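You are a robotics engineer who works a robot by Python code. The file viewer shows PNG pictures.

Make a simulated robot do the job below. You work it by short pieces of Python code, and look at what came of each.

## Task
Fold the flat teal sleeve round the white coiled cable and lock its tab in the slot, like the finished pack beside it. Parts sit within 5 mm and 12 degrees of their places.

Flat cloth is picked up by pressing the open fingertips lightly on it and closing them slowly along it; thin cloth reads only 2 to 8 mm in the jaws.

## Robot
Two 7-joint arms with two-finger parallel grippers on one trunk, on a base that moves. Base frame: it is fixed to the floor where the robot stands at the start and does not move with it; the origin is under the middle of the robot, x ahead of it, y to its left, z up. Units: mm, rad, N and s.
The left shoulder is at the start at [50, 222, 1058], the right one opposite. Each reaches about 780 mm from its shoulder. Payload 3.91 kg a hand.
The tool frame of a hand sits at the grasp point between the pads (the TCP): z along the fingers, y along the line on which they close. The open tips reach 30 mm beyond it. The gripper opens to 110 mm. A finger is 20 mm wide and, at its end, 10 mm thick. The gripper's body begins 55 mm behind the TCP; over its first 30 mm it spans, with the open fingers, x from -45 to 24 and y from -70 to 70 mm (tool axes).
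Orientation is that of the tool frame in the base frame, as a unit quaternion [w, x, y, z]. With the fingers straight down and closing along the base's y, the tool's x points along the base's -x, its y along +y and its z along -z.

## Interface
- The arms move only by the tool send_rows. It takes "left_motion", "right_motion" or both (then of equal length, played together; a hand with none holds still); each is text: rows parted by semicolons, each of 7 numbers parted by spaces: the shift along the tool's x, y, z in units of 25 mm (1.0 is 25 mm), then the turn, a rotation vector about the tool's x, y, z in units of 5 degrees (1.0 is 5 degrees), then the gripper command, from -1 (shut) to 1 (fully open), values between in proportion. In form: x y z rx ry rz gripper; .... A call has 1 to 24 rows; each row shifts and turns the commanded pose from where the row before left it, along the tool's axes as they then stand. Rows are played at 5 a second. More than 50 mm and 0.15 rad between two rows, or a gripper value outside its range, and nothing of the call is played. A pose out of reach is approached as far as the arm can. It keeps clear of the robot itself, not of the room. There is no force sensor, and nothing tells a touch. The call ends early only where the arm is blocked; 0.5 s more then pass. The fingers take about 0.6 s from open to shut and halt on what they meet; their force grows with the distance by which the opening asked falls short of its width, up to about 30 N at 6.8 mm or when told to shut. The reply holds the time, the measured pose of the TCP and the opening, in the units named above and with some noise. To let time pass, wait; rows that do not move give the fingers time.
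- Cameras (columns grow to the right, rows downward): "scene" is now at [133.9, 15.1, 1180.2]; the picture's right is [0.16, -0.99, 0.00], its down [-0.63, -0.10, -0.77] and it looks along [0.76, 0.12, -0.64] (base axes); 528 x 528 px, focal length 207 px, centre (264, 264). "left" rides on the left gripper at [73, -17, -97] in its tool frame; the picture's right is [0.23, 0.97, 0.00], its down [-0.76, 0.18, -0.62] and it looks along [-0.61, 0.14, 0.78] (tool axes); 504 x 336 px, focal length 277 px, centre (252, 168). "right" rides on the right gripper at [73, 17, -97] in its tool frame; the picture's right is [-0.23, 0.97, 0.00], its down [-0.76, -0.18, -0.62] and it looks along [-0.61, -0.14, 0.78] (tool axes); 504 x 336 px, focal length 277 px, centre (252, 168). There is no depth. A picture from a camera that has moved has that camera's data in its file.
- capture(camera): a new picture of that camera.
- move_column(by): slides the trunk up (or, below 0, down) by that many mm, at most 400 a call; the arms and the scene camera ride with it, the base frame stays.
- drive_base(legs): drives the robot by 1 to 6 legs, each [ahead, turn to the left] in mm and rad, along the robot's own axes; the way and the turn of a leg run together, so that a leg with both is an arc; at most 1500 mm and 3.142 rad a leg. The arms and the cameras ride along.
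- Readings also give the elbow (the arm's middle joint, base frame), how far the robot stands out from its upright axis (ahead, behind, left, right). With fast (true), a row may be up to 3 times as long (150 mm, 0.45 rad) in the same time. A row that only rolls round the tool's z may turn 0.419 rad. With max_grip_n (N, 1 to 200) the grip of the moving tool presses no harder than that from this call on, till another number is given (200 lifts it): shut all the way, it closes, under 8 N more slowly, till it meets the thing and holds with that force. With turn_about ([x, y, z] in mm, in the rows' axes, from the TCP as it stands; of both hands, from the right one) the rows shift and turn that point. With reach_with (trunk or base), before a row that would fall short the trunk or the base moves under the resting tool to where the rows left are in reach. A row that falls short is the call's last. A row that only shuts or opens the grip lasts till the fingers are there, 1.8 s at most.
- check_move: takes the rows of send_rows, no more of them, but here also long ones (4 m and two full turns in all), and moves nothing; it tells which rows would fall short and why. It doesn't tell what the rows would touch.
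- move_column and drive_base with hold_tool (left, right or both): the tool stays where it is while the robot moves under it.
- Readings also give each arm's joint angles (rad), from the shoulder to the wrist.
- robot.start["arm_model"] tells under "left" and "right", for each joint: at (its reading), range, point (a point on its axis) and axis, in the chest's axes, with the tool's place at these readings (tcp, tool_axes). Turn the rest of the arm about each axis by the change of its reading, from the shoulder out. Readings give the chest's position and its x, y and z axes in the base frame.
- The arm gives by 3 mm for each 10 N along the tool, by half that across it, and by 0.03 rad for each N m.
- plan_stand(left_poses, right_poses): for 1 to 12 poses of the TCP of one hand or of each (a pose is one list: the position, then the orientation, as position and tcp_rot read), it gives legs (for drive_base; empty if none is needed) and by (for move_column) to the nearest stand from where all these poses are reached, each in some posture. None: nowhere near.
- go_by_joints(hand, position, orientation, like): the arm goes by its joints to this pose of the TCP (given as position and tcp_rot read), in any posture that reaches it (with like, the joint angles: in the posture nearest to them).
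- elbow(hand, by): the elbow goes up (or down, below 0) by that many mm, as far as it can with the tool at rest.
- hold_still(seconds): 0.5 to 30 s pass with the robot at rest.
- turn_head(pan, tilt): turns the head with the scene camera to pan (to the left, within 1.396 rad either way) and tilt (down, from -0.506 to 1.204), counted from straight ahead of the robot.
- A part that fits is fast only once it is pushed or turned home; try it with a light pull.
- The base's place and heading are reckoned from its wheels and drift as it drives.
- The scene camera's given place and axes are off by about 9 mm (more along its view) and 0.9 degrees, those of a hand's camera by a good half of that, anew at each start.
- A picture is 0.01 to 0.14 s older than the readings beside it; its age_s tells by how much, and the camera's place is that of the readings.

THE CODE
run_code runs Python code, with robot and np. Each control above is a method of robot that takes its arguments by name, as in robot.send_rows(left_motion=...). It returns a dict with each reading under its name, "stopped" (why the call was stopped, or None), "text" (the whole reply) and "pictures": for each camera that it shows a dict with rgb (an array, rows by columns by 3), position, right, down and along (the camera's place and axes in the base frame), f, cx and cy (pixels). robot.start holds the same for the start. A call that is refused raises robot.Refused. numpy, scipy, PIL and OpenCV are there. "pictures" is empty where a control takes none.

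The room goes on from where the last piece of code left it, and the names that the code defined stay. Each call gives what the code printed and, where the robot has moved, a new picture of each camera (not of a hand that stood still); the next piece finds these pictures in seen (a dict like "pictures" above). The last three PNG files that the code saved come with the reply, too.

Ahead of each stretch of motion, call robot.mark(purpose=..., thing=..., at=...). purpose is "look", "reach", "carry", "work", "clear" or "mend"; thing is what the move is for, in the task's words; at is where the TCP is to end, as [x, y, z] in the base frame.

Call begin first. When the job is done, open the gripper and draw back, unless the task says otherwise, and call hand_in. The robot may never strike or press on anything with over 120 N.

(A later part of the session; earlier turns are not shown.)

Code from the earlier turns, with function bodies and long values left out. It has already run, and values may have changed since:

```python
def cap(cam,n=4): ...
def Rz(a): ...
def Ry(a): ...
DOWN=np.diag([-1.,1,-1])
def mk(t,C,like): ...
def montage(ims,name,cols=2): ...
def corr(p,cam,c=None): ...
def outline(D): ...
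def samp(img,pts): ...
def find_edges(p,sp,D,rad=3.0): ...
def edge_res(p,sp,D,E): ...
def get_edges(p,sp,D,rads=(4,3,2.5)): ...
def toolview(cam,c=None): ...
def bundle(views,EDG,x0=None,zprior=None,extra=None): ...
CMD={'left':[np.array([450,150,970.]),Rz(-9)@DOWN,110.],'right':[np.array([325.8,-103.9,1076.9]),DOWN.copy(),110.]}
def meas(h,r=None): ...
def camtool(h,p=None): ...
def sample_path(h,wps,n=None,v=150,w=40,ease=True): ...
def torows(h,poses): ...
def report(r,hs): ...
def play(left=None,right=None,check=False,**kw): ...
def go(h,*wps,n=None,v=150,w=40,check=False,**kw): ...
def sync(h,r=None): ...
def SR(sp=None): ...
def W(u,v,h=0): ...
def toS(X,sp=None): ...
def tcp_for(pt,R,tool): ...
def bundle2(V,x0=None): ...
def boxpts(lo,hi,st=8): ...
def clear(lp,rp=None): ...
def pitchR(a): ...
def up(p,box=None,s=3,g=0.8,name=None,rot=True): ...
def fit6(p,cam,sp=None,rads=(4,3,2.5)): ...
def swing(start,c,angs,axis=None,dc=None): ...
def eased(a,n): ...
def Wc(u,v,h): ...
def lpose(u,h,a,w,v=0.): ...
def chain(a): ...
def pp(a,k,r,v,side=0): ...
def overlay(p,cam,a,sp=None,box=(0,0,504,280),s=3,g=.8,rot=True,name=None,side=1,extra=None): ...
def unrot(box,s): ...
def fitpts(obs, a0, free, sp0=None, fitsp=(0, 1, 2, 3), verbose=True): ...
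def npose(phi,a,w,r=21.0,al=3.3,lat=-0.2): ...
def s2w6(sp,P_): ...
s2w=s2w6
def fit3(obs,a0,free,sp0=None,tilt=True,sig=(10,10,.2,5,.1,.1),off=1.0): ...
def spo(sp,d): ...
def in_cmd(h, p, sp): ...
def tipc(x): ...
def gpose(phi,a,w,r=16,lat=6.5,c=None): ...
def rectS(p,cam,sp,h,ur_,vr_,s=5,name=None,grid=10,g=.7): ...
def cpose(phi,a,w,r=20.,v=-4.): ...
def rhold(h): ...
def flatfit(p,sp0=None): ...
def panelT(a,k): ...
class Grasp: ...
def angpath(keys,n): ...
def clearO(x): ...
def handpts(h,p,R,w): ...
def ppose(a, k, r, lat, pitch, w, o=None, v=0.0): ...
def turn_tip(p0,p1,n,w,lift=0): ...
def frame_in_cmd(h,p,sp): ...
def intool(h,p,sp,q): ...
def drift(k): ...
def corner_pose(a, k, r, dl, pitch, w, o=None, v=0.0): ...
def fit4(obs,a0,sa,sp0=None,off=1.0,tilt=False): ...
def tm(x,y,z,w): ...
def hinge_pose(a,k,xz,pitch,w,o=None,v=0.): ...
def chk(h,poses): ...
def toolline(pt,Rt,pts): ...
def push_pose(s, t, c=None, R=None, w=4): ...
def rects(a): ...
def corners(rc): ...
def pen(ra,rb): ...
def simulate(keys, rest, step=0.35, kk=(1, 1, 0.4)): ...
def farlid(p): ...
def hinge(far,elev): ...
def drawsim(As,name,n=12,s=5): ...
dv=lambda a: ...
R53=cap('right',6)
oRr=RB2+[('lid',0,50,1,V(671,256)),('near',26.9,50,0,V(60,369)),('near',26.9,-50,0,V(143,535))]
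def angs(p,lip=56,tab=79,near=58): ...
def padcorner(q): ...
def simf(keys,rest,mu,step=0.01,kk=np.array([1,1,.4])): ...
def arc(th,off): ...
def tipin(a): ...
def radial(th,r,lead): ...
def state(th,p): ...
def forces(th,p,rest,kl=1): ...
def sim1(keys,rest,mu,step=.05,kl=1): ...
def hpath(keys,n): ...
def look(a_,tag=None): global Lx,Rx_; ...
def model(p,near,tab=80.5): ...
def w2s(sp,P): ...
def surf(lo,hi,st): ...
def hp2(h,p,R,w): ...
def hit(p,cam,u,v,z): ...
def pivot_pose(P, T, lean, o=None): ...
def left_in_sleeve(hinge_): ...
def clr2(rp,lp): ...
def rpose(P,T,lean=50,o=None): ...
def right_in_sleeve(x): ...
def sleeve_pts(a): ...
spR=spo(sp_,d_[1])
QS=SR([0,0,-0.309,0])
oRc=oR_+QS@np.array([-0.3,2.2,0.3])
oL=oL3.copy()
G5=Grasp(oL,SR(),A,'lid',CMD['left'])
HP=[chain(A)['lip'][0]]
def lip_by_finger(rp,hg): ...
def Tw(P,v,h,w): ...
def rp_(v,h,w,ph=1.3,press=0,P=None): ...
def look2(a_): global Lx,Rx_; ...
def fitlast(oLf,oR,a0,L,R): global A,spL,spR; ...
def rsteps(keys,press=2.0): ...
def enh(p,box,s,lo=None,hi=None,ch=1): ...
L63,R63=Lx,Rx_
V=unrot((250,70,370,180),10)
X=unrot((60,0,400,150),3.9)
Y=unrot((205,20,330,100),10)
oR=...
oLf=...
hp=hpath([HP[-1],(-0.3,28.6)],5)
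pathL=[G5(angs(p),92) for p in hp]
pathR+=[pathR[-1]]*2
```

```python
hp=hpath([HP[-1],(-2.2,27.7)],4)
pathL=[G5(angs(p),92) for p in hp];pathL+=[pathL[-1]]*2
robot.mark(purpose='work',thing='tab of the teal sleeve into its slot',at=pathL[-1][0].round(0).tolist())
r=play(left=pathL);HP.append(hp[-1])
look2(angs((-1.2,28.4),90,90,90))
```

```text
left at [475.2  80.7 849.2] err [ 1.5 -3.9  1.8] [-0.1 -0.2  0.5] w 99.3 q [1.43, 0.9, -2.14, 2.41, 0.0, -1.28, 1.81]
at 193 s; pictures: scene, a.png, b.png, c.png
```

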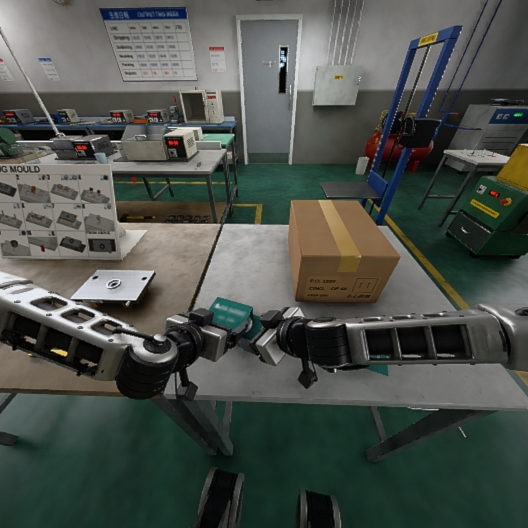

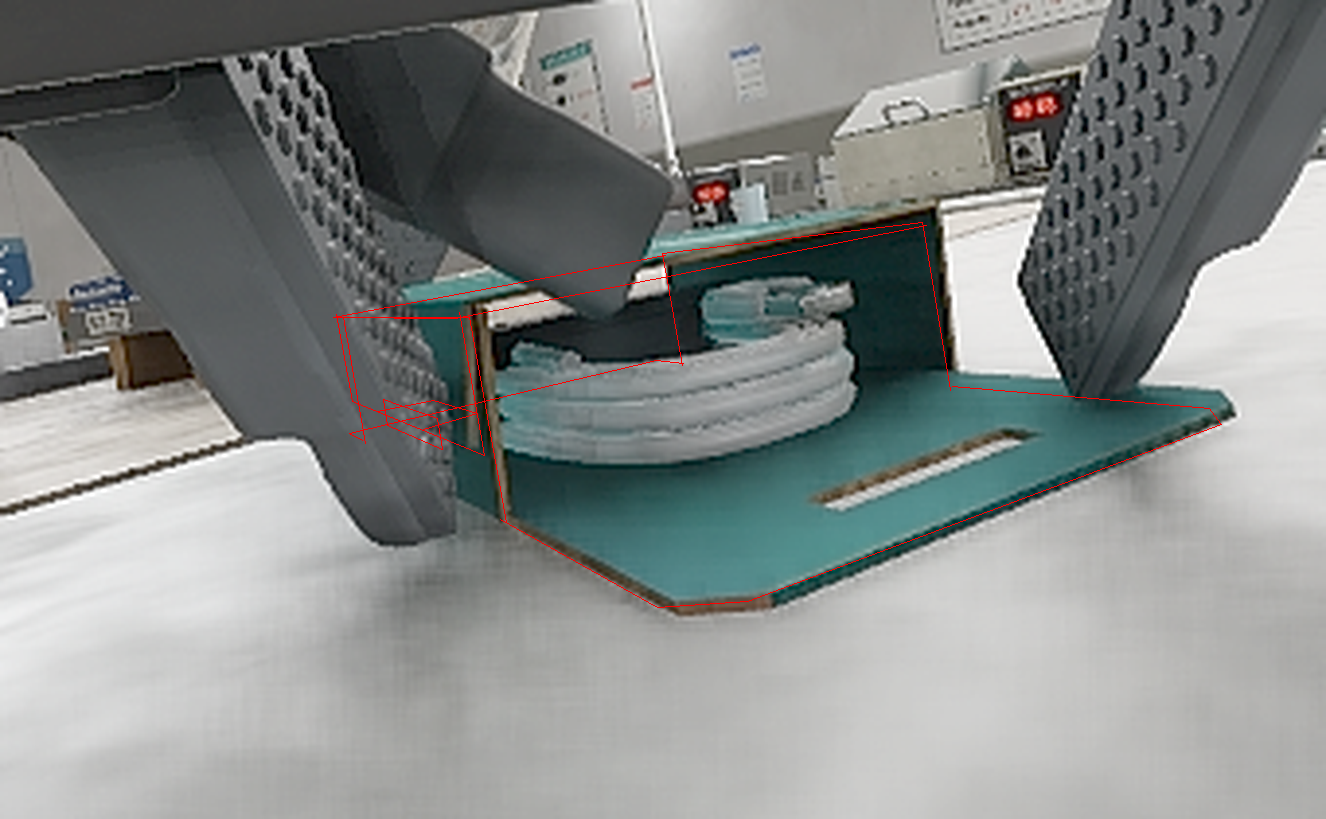

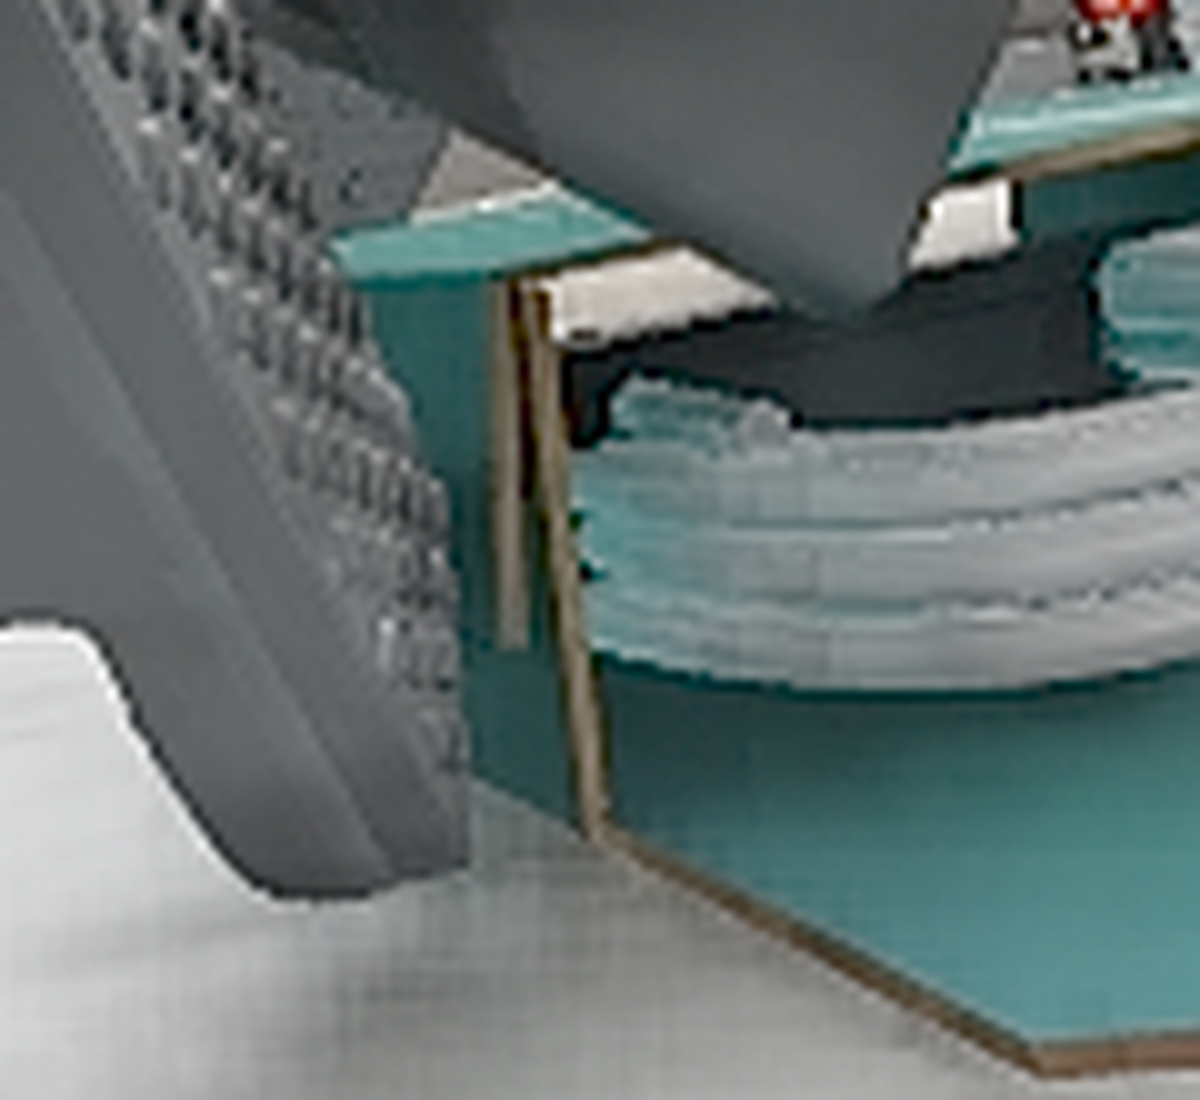

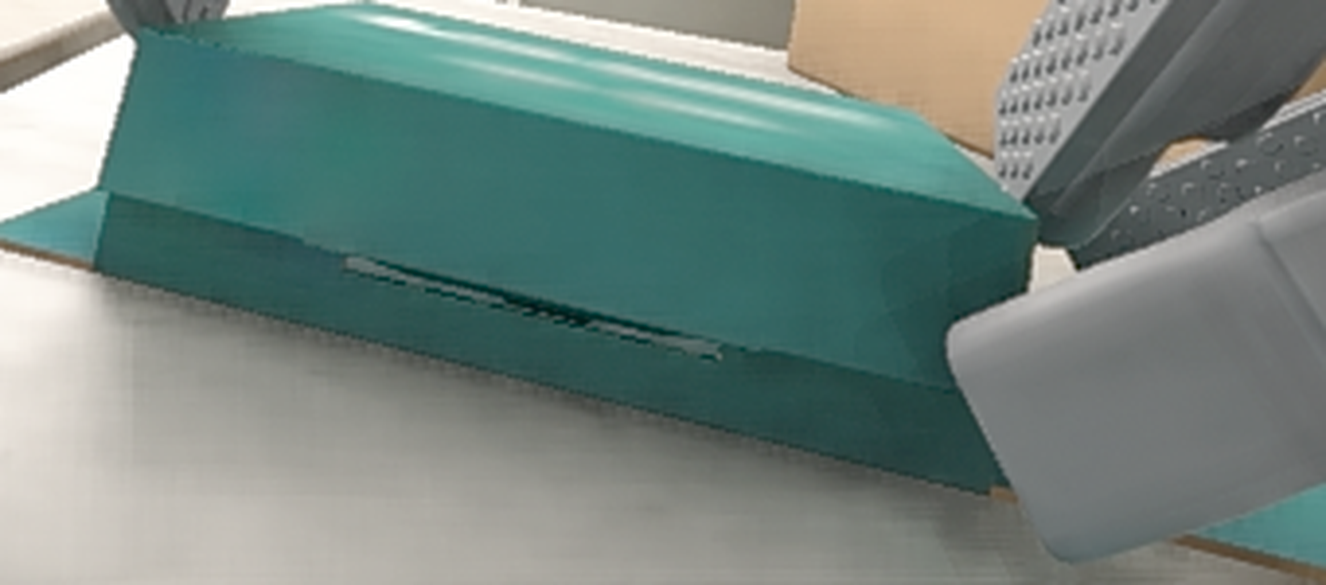

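```python
pathR=rsteps([(-47.5,17.6,73.4)],press=1.7);pathR+=[pathR[-1]]*2
robot.mark(purpose='work',thing='tab of the teal sleeve into its slot',at=pathR[-1][0].round(0).tolist())
r=play(right=pathR,max_grip_n=12)
print(meas('left',r)[0]-CMD['left'][0])
look2(angs((-1.2,28.4),90,90,90))
```

```text
right at [472.5  -6.2 828.4] err [-2.8  2.9  2.3] [-0.3 -0.3  1. ] w 74.9 q [1.32, 0.44, -1.89, 1.97, -2.74, 0.67, -2.05]
[ 1.35254828 -3.88530944  1.80866904]
at 194 s; pictures: scene, a.png, b.png, c.png
```

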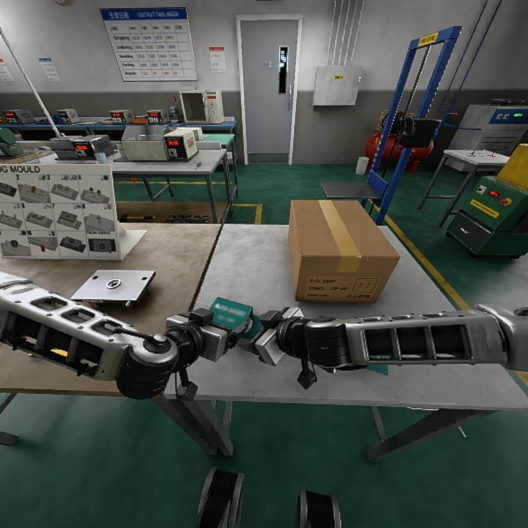

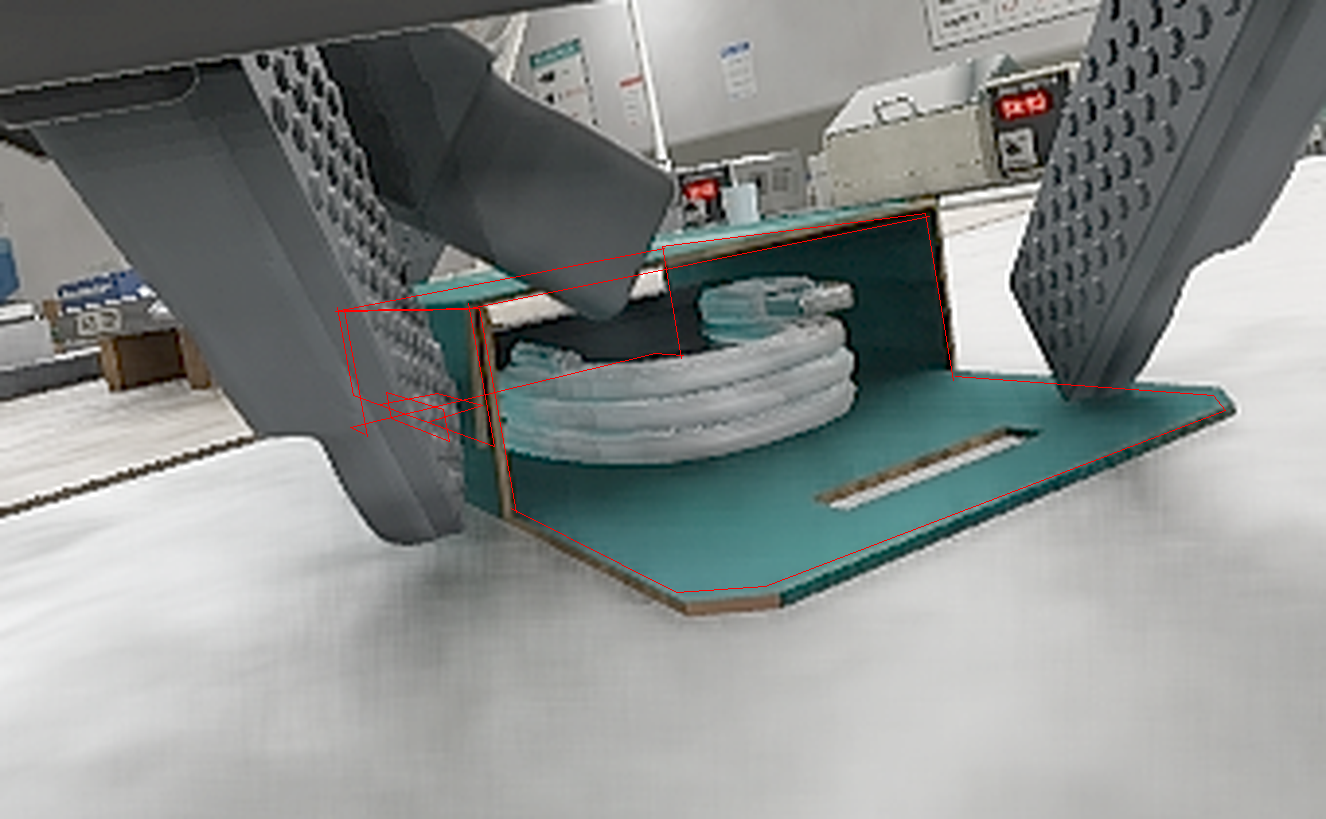

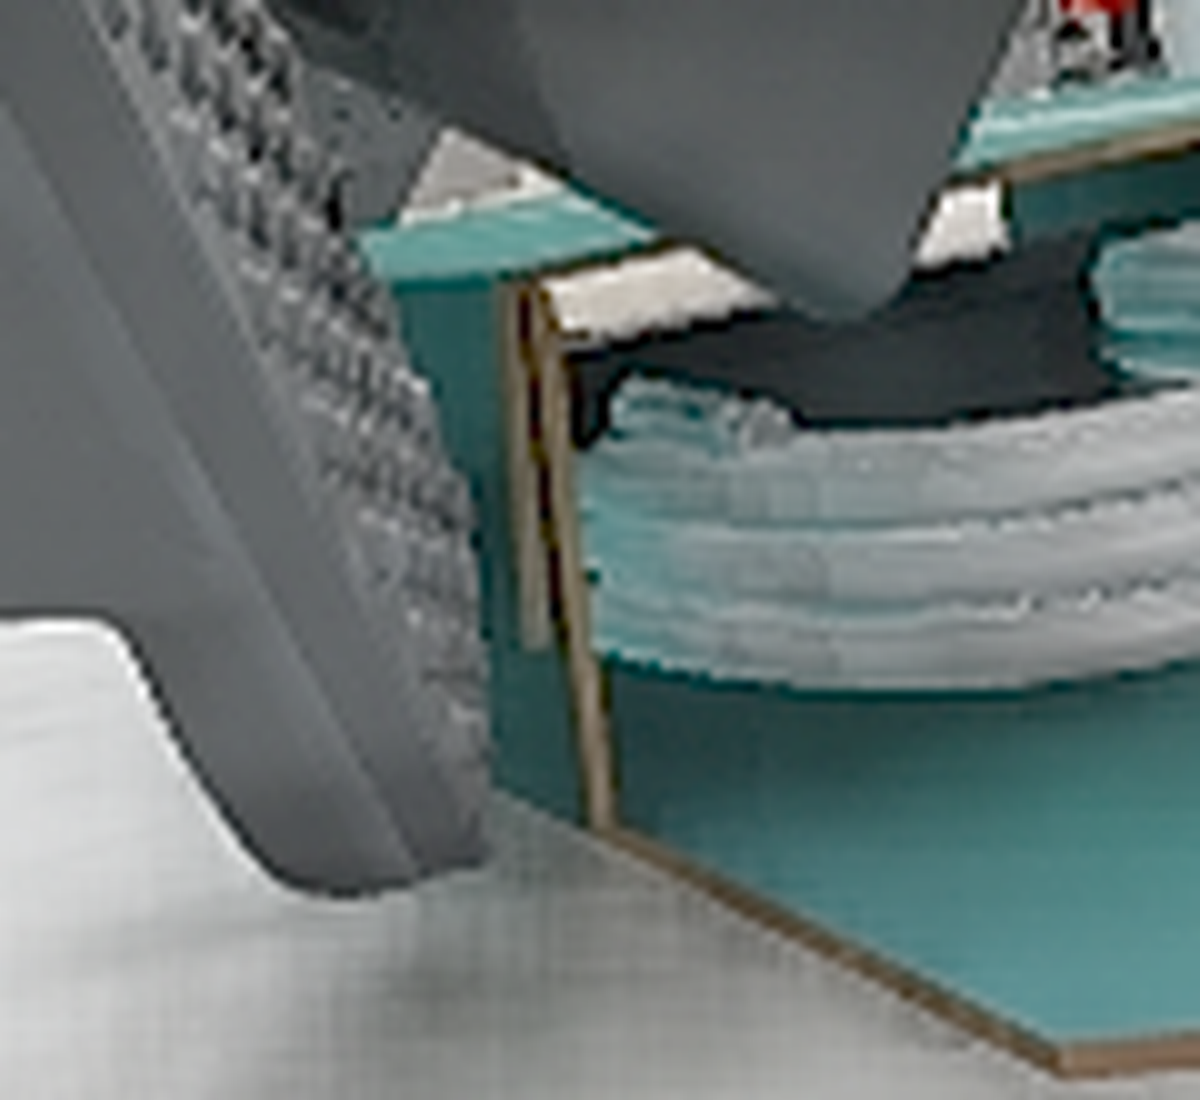

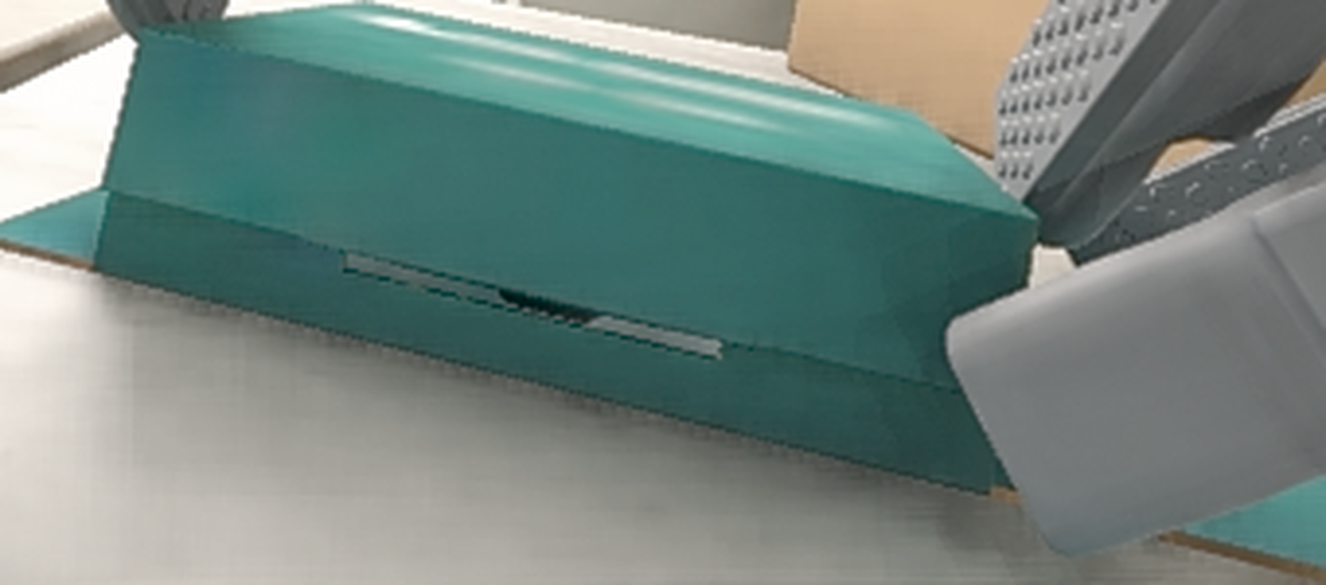

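```python
pathR=rsteps([(-48,18.5,78),(-48.5,19.5,84)],press=1.7);pathR+=[pathR[-1]]*2
robot.mark(purpose='clear',thing='lip of the teal sleeve',at=pathR[-1][0].round(0).tolist())
r=play(right=pathR)
print(meas('left',r)[0]-CMD['left'][0])
look2(angs((-1.2,28.4),90,90,90))
```

```text
right at [470.9  -8.2 829. ] err [0.1 0.7 1.9] [-0.2 -0.4  0.2] w 83.9 q [1.35, 0.46, -1.91, 1.96, -2.7, 0.59, -2.09]
[ 0.25254828 -3.48530944  0.80866904]
at 195 s; pictures: scene, right, a.png, b.png, c.png
```

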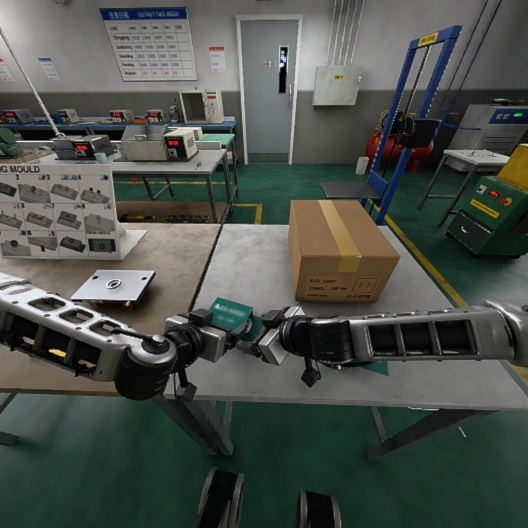

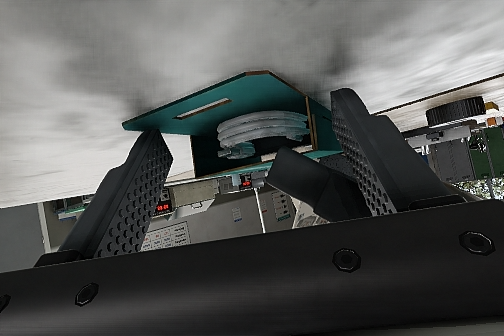

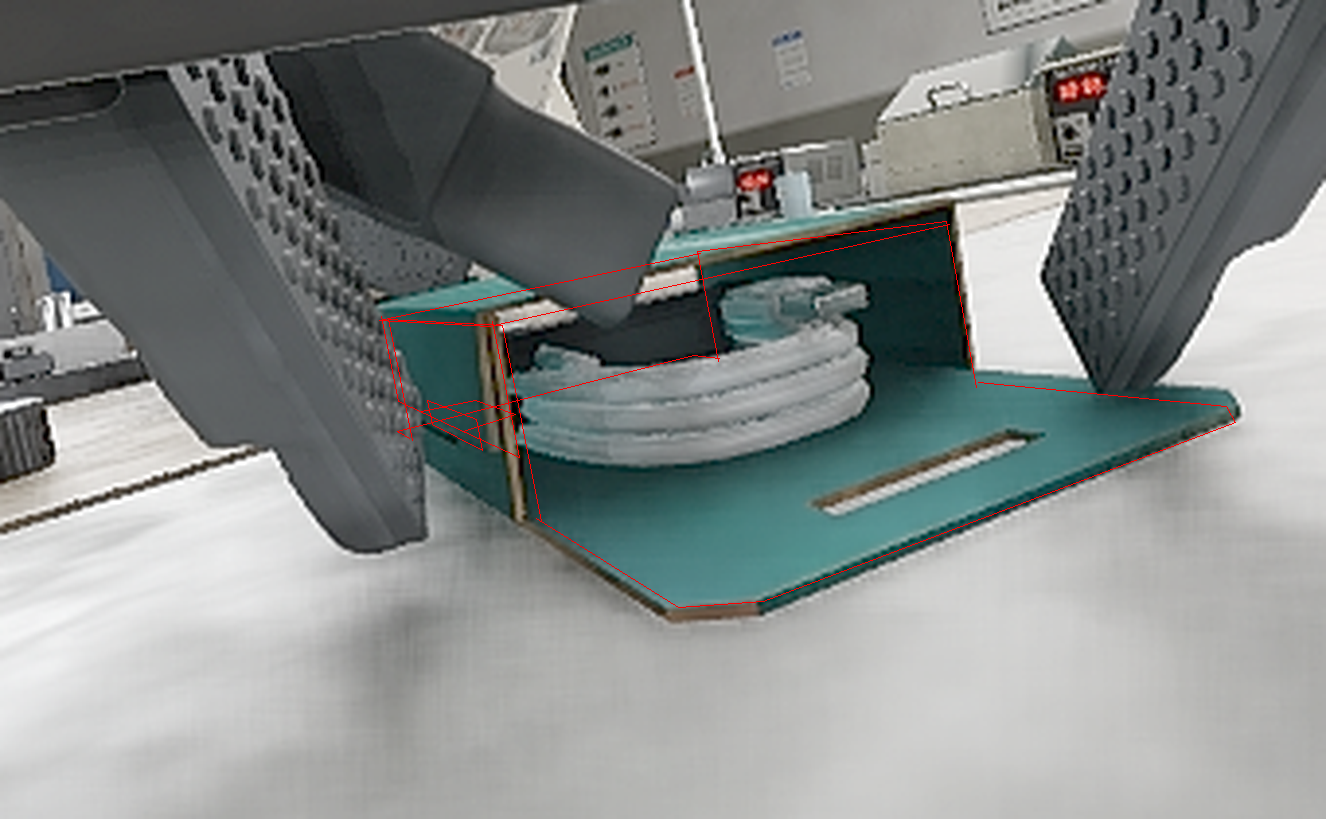

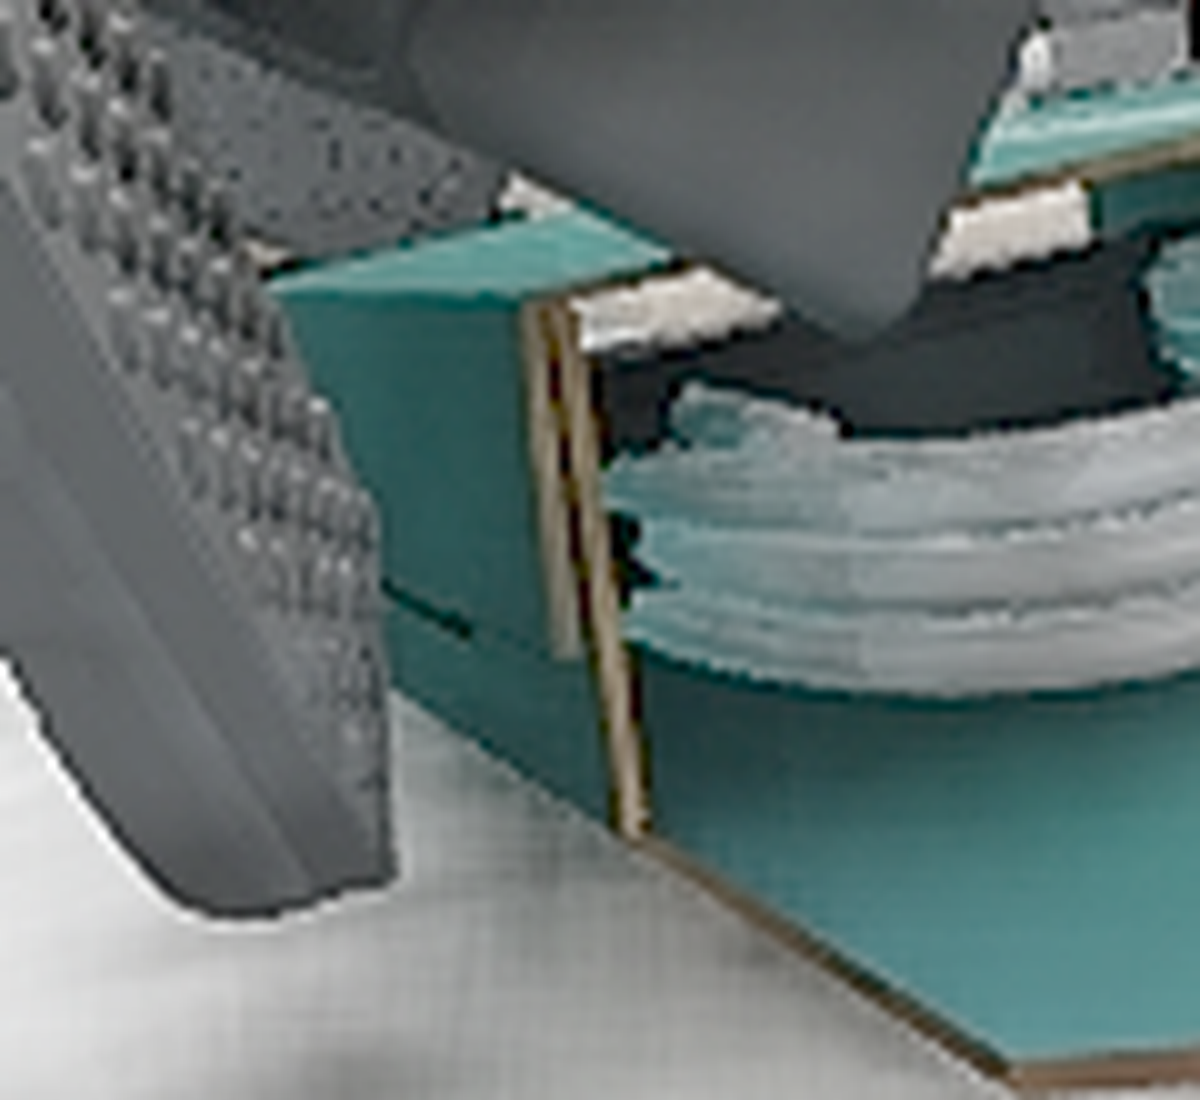

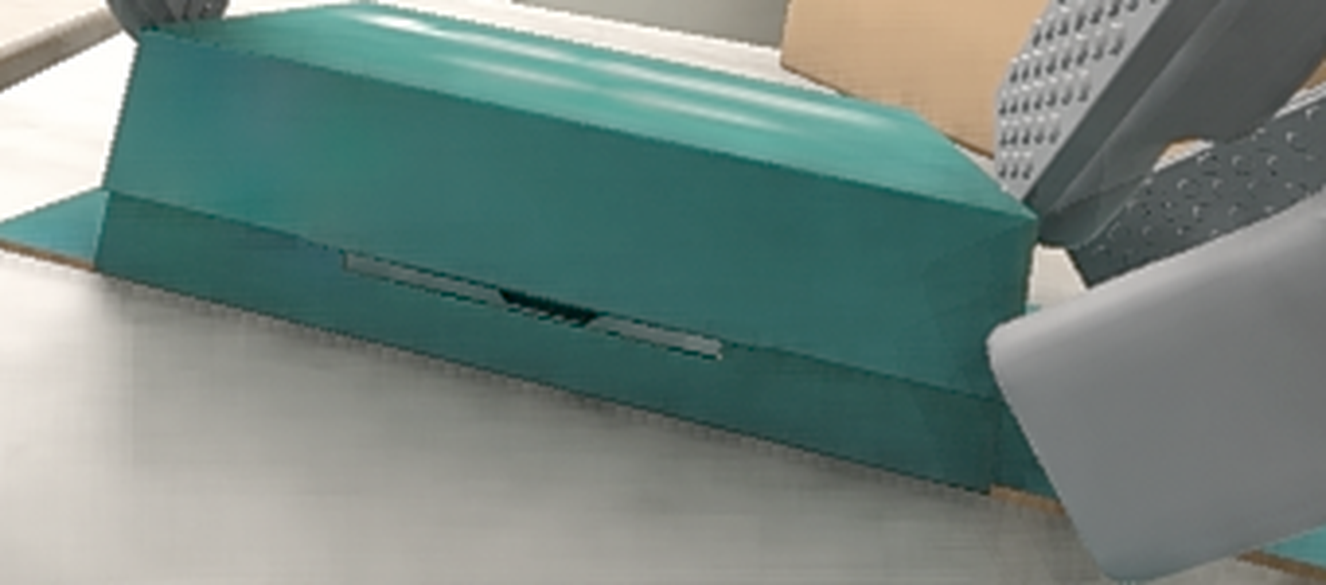

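```python
L65,R65=Lx,Rx_
start=list(CMD['left']);cfar=oL+SR()@np.array([76.4,0,0])
pathL=swing(start,cfar,eased(2.6,4))
print((pathL[-1][0]-start[0]).round(1))
robot.mark(purpose='work',thing='lid of the teal sleeve (light pull on the locked tab)',at=pathL[-1][0].round(0).tolist())
r=play(left=pathL+[pathL[-1]])
look2(angs((-1.2,28.4),90,90,90))
```

```text
[ 2.1 -0.7  3.6]
left at [474.9  79.9 850.2] err [-1.  -4.  -0.7] [ 0.2  0.1 -0. ] w 99.3 q [1.47, 0.9, -2.13, 2.41, 0.1, -1.25, 1.77]
at 196 s; pictures: scene, a.png, b.png, c.png
```

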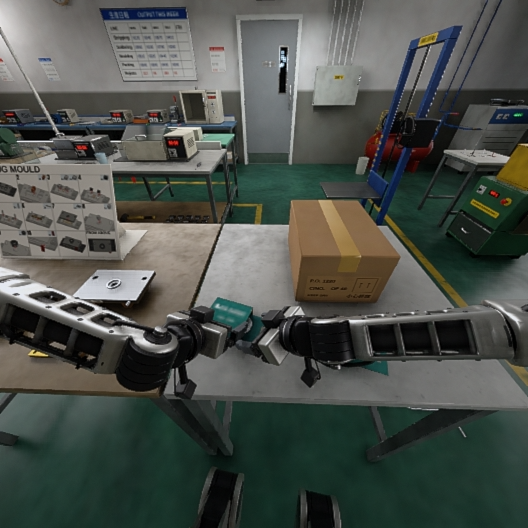

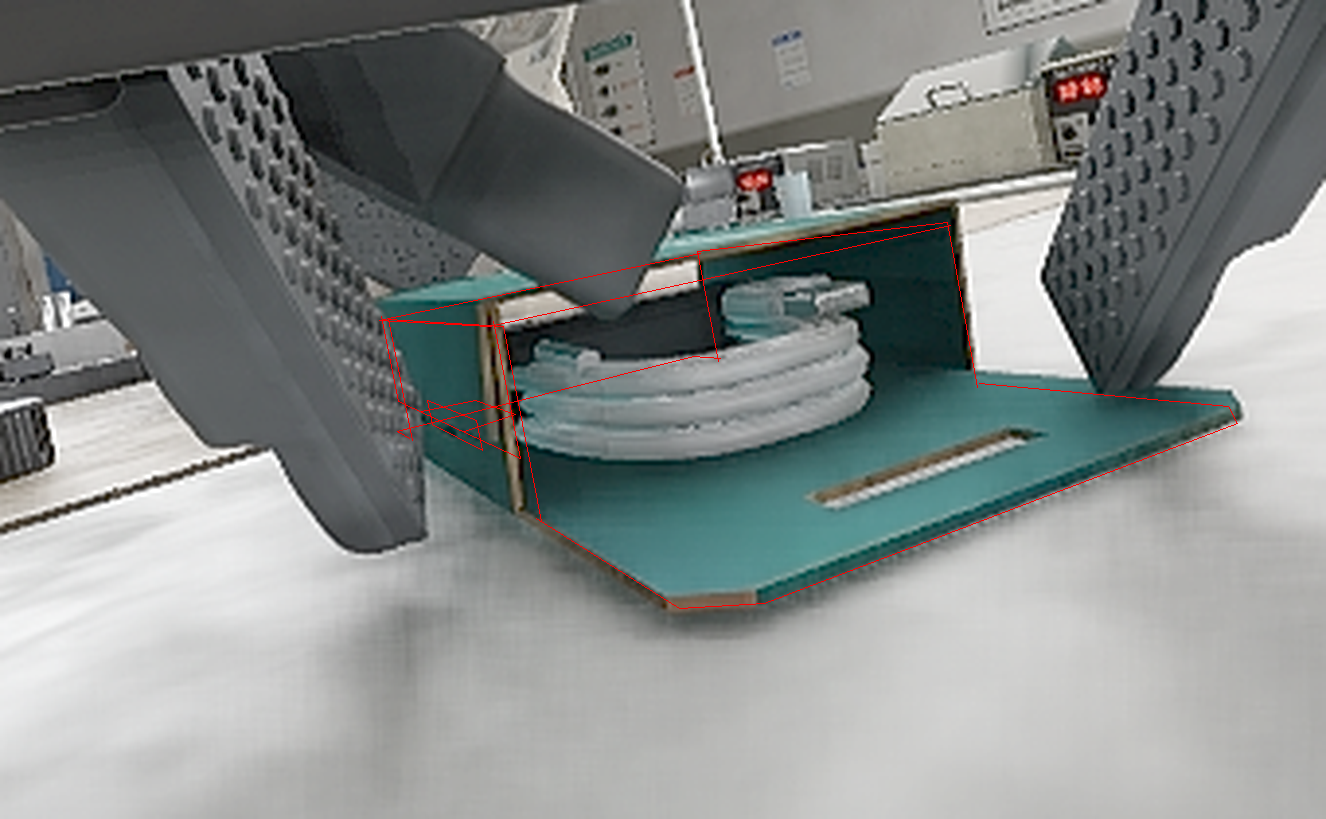

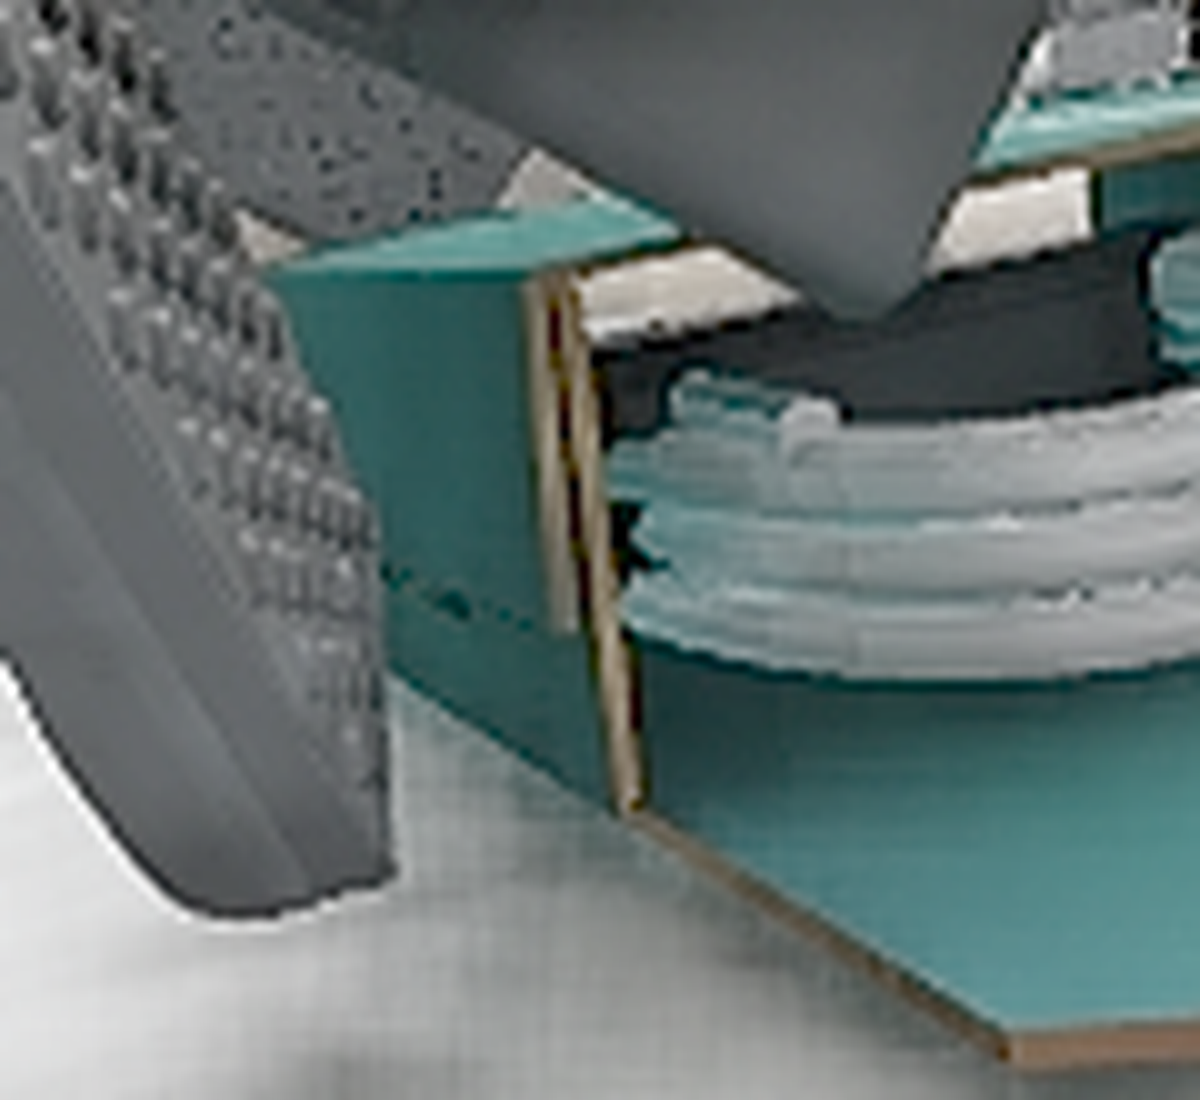

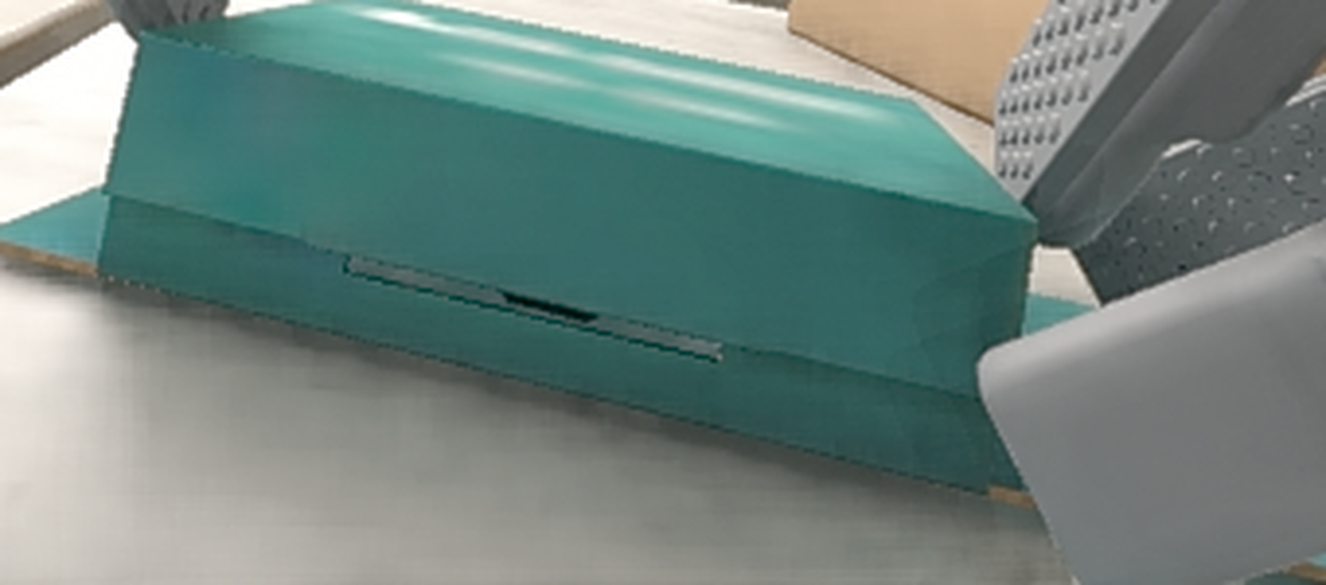

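```python
cur=list(CMD['left'])
dn=swing(cur,cfar,eased(-2.1,3))
x=dn[-1]
robot.mark(purpose='clear',thing='lid of the teal sleeve',at=x[0].round(0).tolist())
r=play(left=dn+[[x[0],x[1],104],[x[0],x[1],110],[x[0],x[1],110]])
L66=cap('left',6);R66=cap('right',8)
up(R66,(100,20,440,230),3.9,.55,'a.png');up(L66,(60,0,400,150),3.9,.55,'b.png')
pL,RL,_=CMD['left'];pR,RR,wR=CMD['right']
Lend=[tcp_for(oL+SR()@np.array([30,25,125]),pitchR(-10),[0,0,29.3]),pitchR(-10),110]
pathL=sample_path('left',[[pL+[0,0,30],RL,110],Lend],n=14)
Rr=QS@Rz(68)@Ry(-38)@DOWN
Rend=[tcp_for(oRc+QS@np.array([20,-150,100]),Rr,[0,0,29.3]),Rr,110]
pathR=sample_path('right',[[pR+QS@np.array([-3,-7,7]),RR,wR],[pR+QS@np.array([-8,-35,25]),RR,95],Rend],n=14)
for a,b in zip(pathL,pathR):
    lp=(SR().T@(a[0]-oL),SR().T@a[1],110);o=clr2(right_in_sleeve(b),lp)
    print({k:float(v) for k,v in o[0].items()},{k:float(v) for k,v in o[1].items()})
play(left=pathL,right=pathR,check=True)
```

```text
left at [474.2  82.  848.1] err [ 0.1 -2.5  0. ] [ 0.1  0.2 -0.1] w 109.7 q [1.43, 0.91, -2.14, 2.41, 0.02, -1.26, 1.79]
{'f+/Lf-': 11.8, 'body/Lf-': 22.4} {'f+': 5.5, 'f-': 2.2, 'body': 45.6, 'cam': 21.6}
{'f+/Lf-': 19.3} {'f+': 9.8, 'f-': 6.5, 'body': 49.8, 'cam': 25.9}
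{} {'f+': 14.3, 'f-': 10.9, 'body': 54.3, 'cam': 30.3}
{} {'f+': 19.1, 'f-': 15.6, 'body': 59.0, 'cam': 35.1}
{} {'f+': 24.7, 'f-': 21.1, 'body': 64.6, 'cam': 40.7}
{} {'f+': 31.6, 'f-': 28.2, 'body': 73.2, 'cam': 50.2}
{} {'f+': 39.3, 'f-': 36.3, 'body': 83.5, 'cam': 62.2}
{} {'f+': 47.7, 'f-': 45.2, 'body': 94.6, 'cam': 75.0}
{} {'f+': 56.5, 'f-': 54.5, 'body': 106.0, 'cam': 88.0}
{} {'f+': 65.4, 'f-': 63.9, 'body': 117.3, 'cam': 100.8}
{} {'f+': 74.0, 'f-': 72.9, 'body': 128.0, 'cam': 112.9}
{} {'f+': 81.7, 'f-': 81.1, 'body': 137.5, 'cam': 123.6}
{} {'f+': 88.3, 'f-': 88.0, 'body': 145.5, 'cam': 132.5}
{} {'f+': 93.3, 'f-': 93.3, 'body': 151.7, 'cam': 139.3}
every row is in reach
at 198 s; pictures: scene, left, a.png, b.png
```

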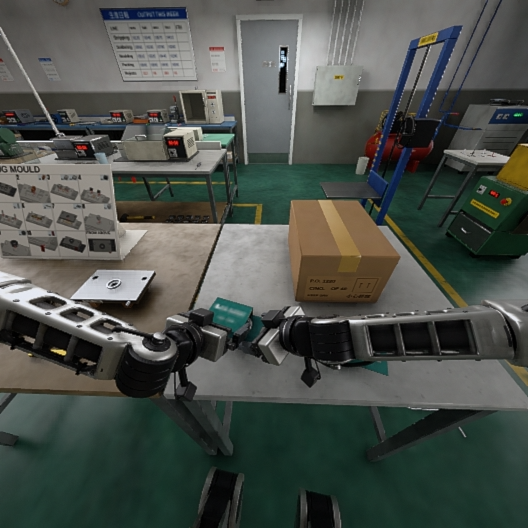

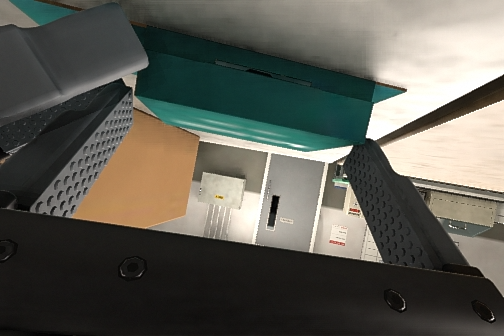

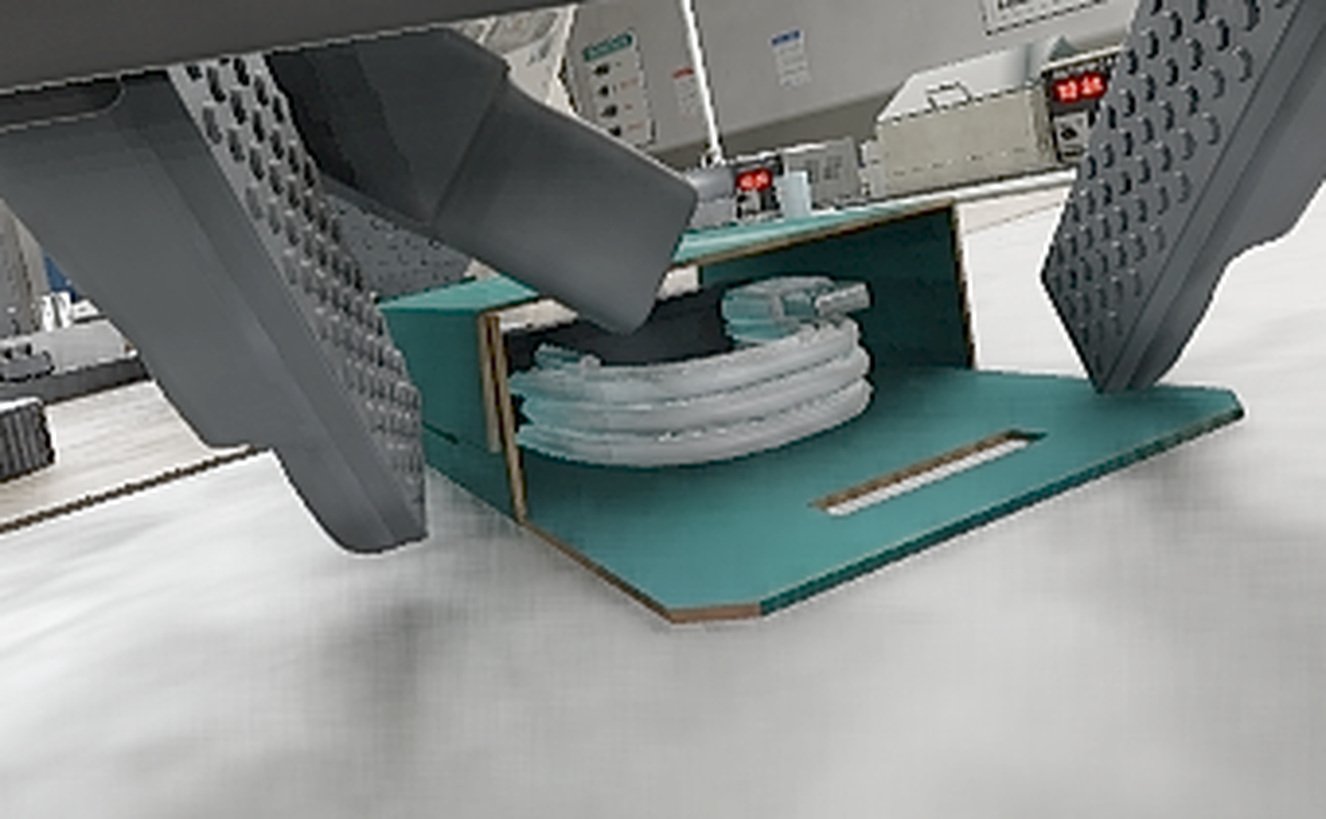

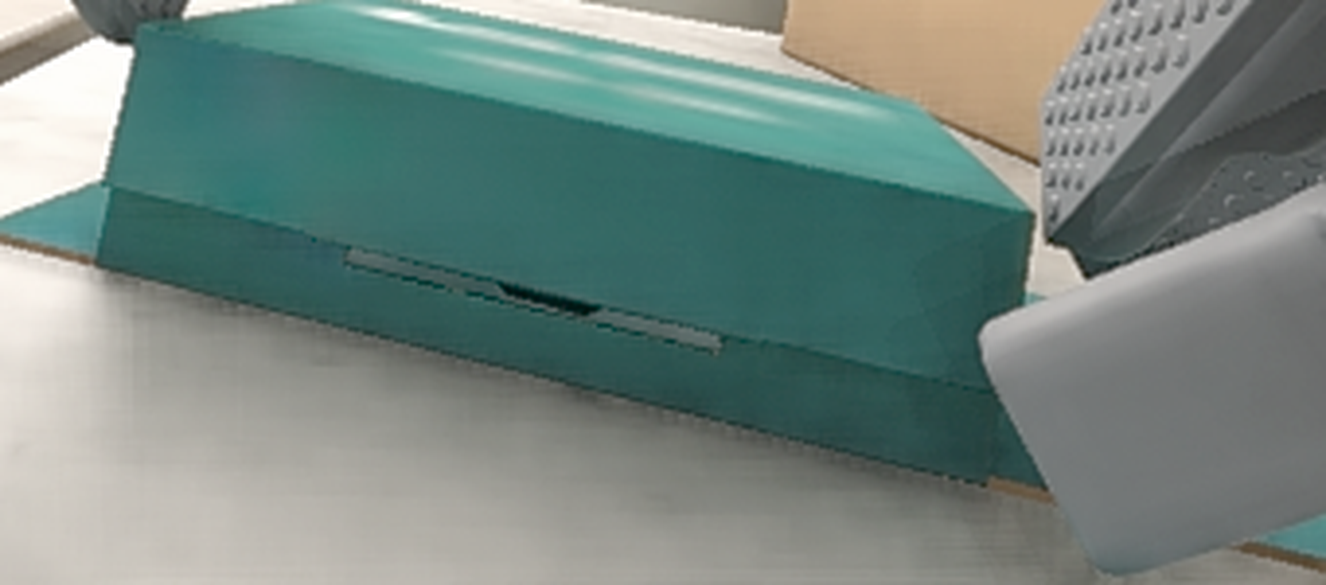

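```python
U=unrot((100,20,440,230),3.9);X=unrot((60,0,400,150),3.9)
oR=[('lip',18.7,-50,0,U(496,451)),('lip',0,-50,0,U(483,316)),('near',26.9,-50,0,U(493,319)),('near',0,-50,0,U(521,519)),
    ('base',0,-98.5,1,U(670,611)),('base',6,-104.5,1,U(760,602)),('base',70.4,-104.5,1,U(1243,406)),('base',76.4,-98.5,1,U(1232,390)),('far',0,-50,0,U(971,368)),('lid',0,-50,0,U(953,204)),('lid',0,50,1,U(699,266))]
oLf=[('lip',0,50,-1,X(141,26)),('lip',18.7,50,-1,X(104,183)),('lid',0,-50,-1,X(912,104)),('lip',0,-50,-1,X(1034,213)),('near',0,50,-1,X(95,266)),('near',0,-50,-1,X(987,485)),('near',6.4,-21,-1,X(720,355)),('near',6.4,21,-1,X(343,265))]
A,sp_,d_=fit4([('left',L66,oLf),('right',R66,oR)],[90,90,90,90,90],[8,8,8,8,2],sp0=spR,off=1.5,tilt=True)
spR=spo(sp_,d_[1]);spL=spo(sp_,d_[0])
def stadium(cu,cv,h,L=110,Wd=53,yaw=0):
    t=np.linspace(0,np.pi,25);r_=Wd/2;a=L/2-r_
    P=np.vstack([np.c_[r_*np.cos(t),a+r_*np.sin(t)],np.c_[-r_*np.cos(t),-a-r_*np.sin(t)]]);P=np.vstack([P,P[:1]])@Rz(yaw)[:2,:2].T
    return np.c_[P[:,0]+cu,P[:,1]+cv,np.full(len(P),h)]
ex=[s2w(spR,stadium(38.2,0,h)) for h in (3.4,7.6,11.8)]
overlay(R66,'right',A,spR,box=(180,70,330,190),s=8.5,g=.55,name='a.png',extra=ex)
_,sp2,d2=fit4([('right',R53,oRr)],[58,38,54,56,80],[3,3,3,3,3],sp0=spR,off=1,tilt=True)
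s2=spo(sp2,d2[0]);ex=[s2w(s2,stadium(38.2,0,h)) for h in (3.4,7.6,11.8)]
overlay(R53,'right',[58,38,54,56,80],s2,box=(180,70,330,190),s=8.5,g=.55,name='b.png',extra=ex)
```

```text
angles [93.2 86.2 93.4 84.2 90. ] +- [0.7 0.6 0.6 1.  2. ] sp [474.937, 80.703, -0.311, 800.297, -0.009, 0.002] off [[-0.6, -0.1, 0.7], [0.5, 0.0, -0.4]] cost 73.3
angles [57.8 38.3 54.  56.  80. ] +- [0.8 1.5 3.  3.  3. ] sp [476.332, 81.442, -0.319, 799.618, 0.0, -0.008] off [[0.0, 0.0, -0.0]] cost 1.6
at 198 s; pictures: a.png, b.png
```

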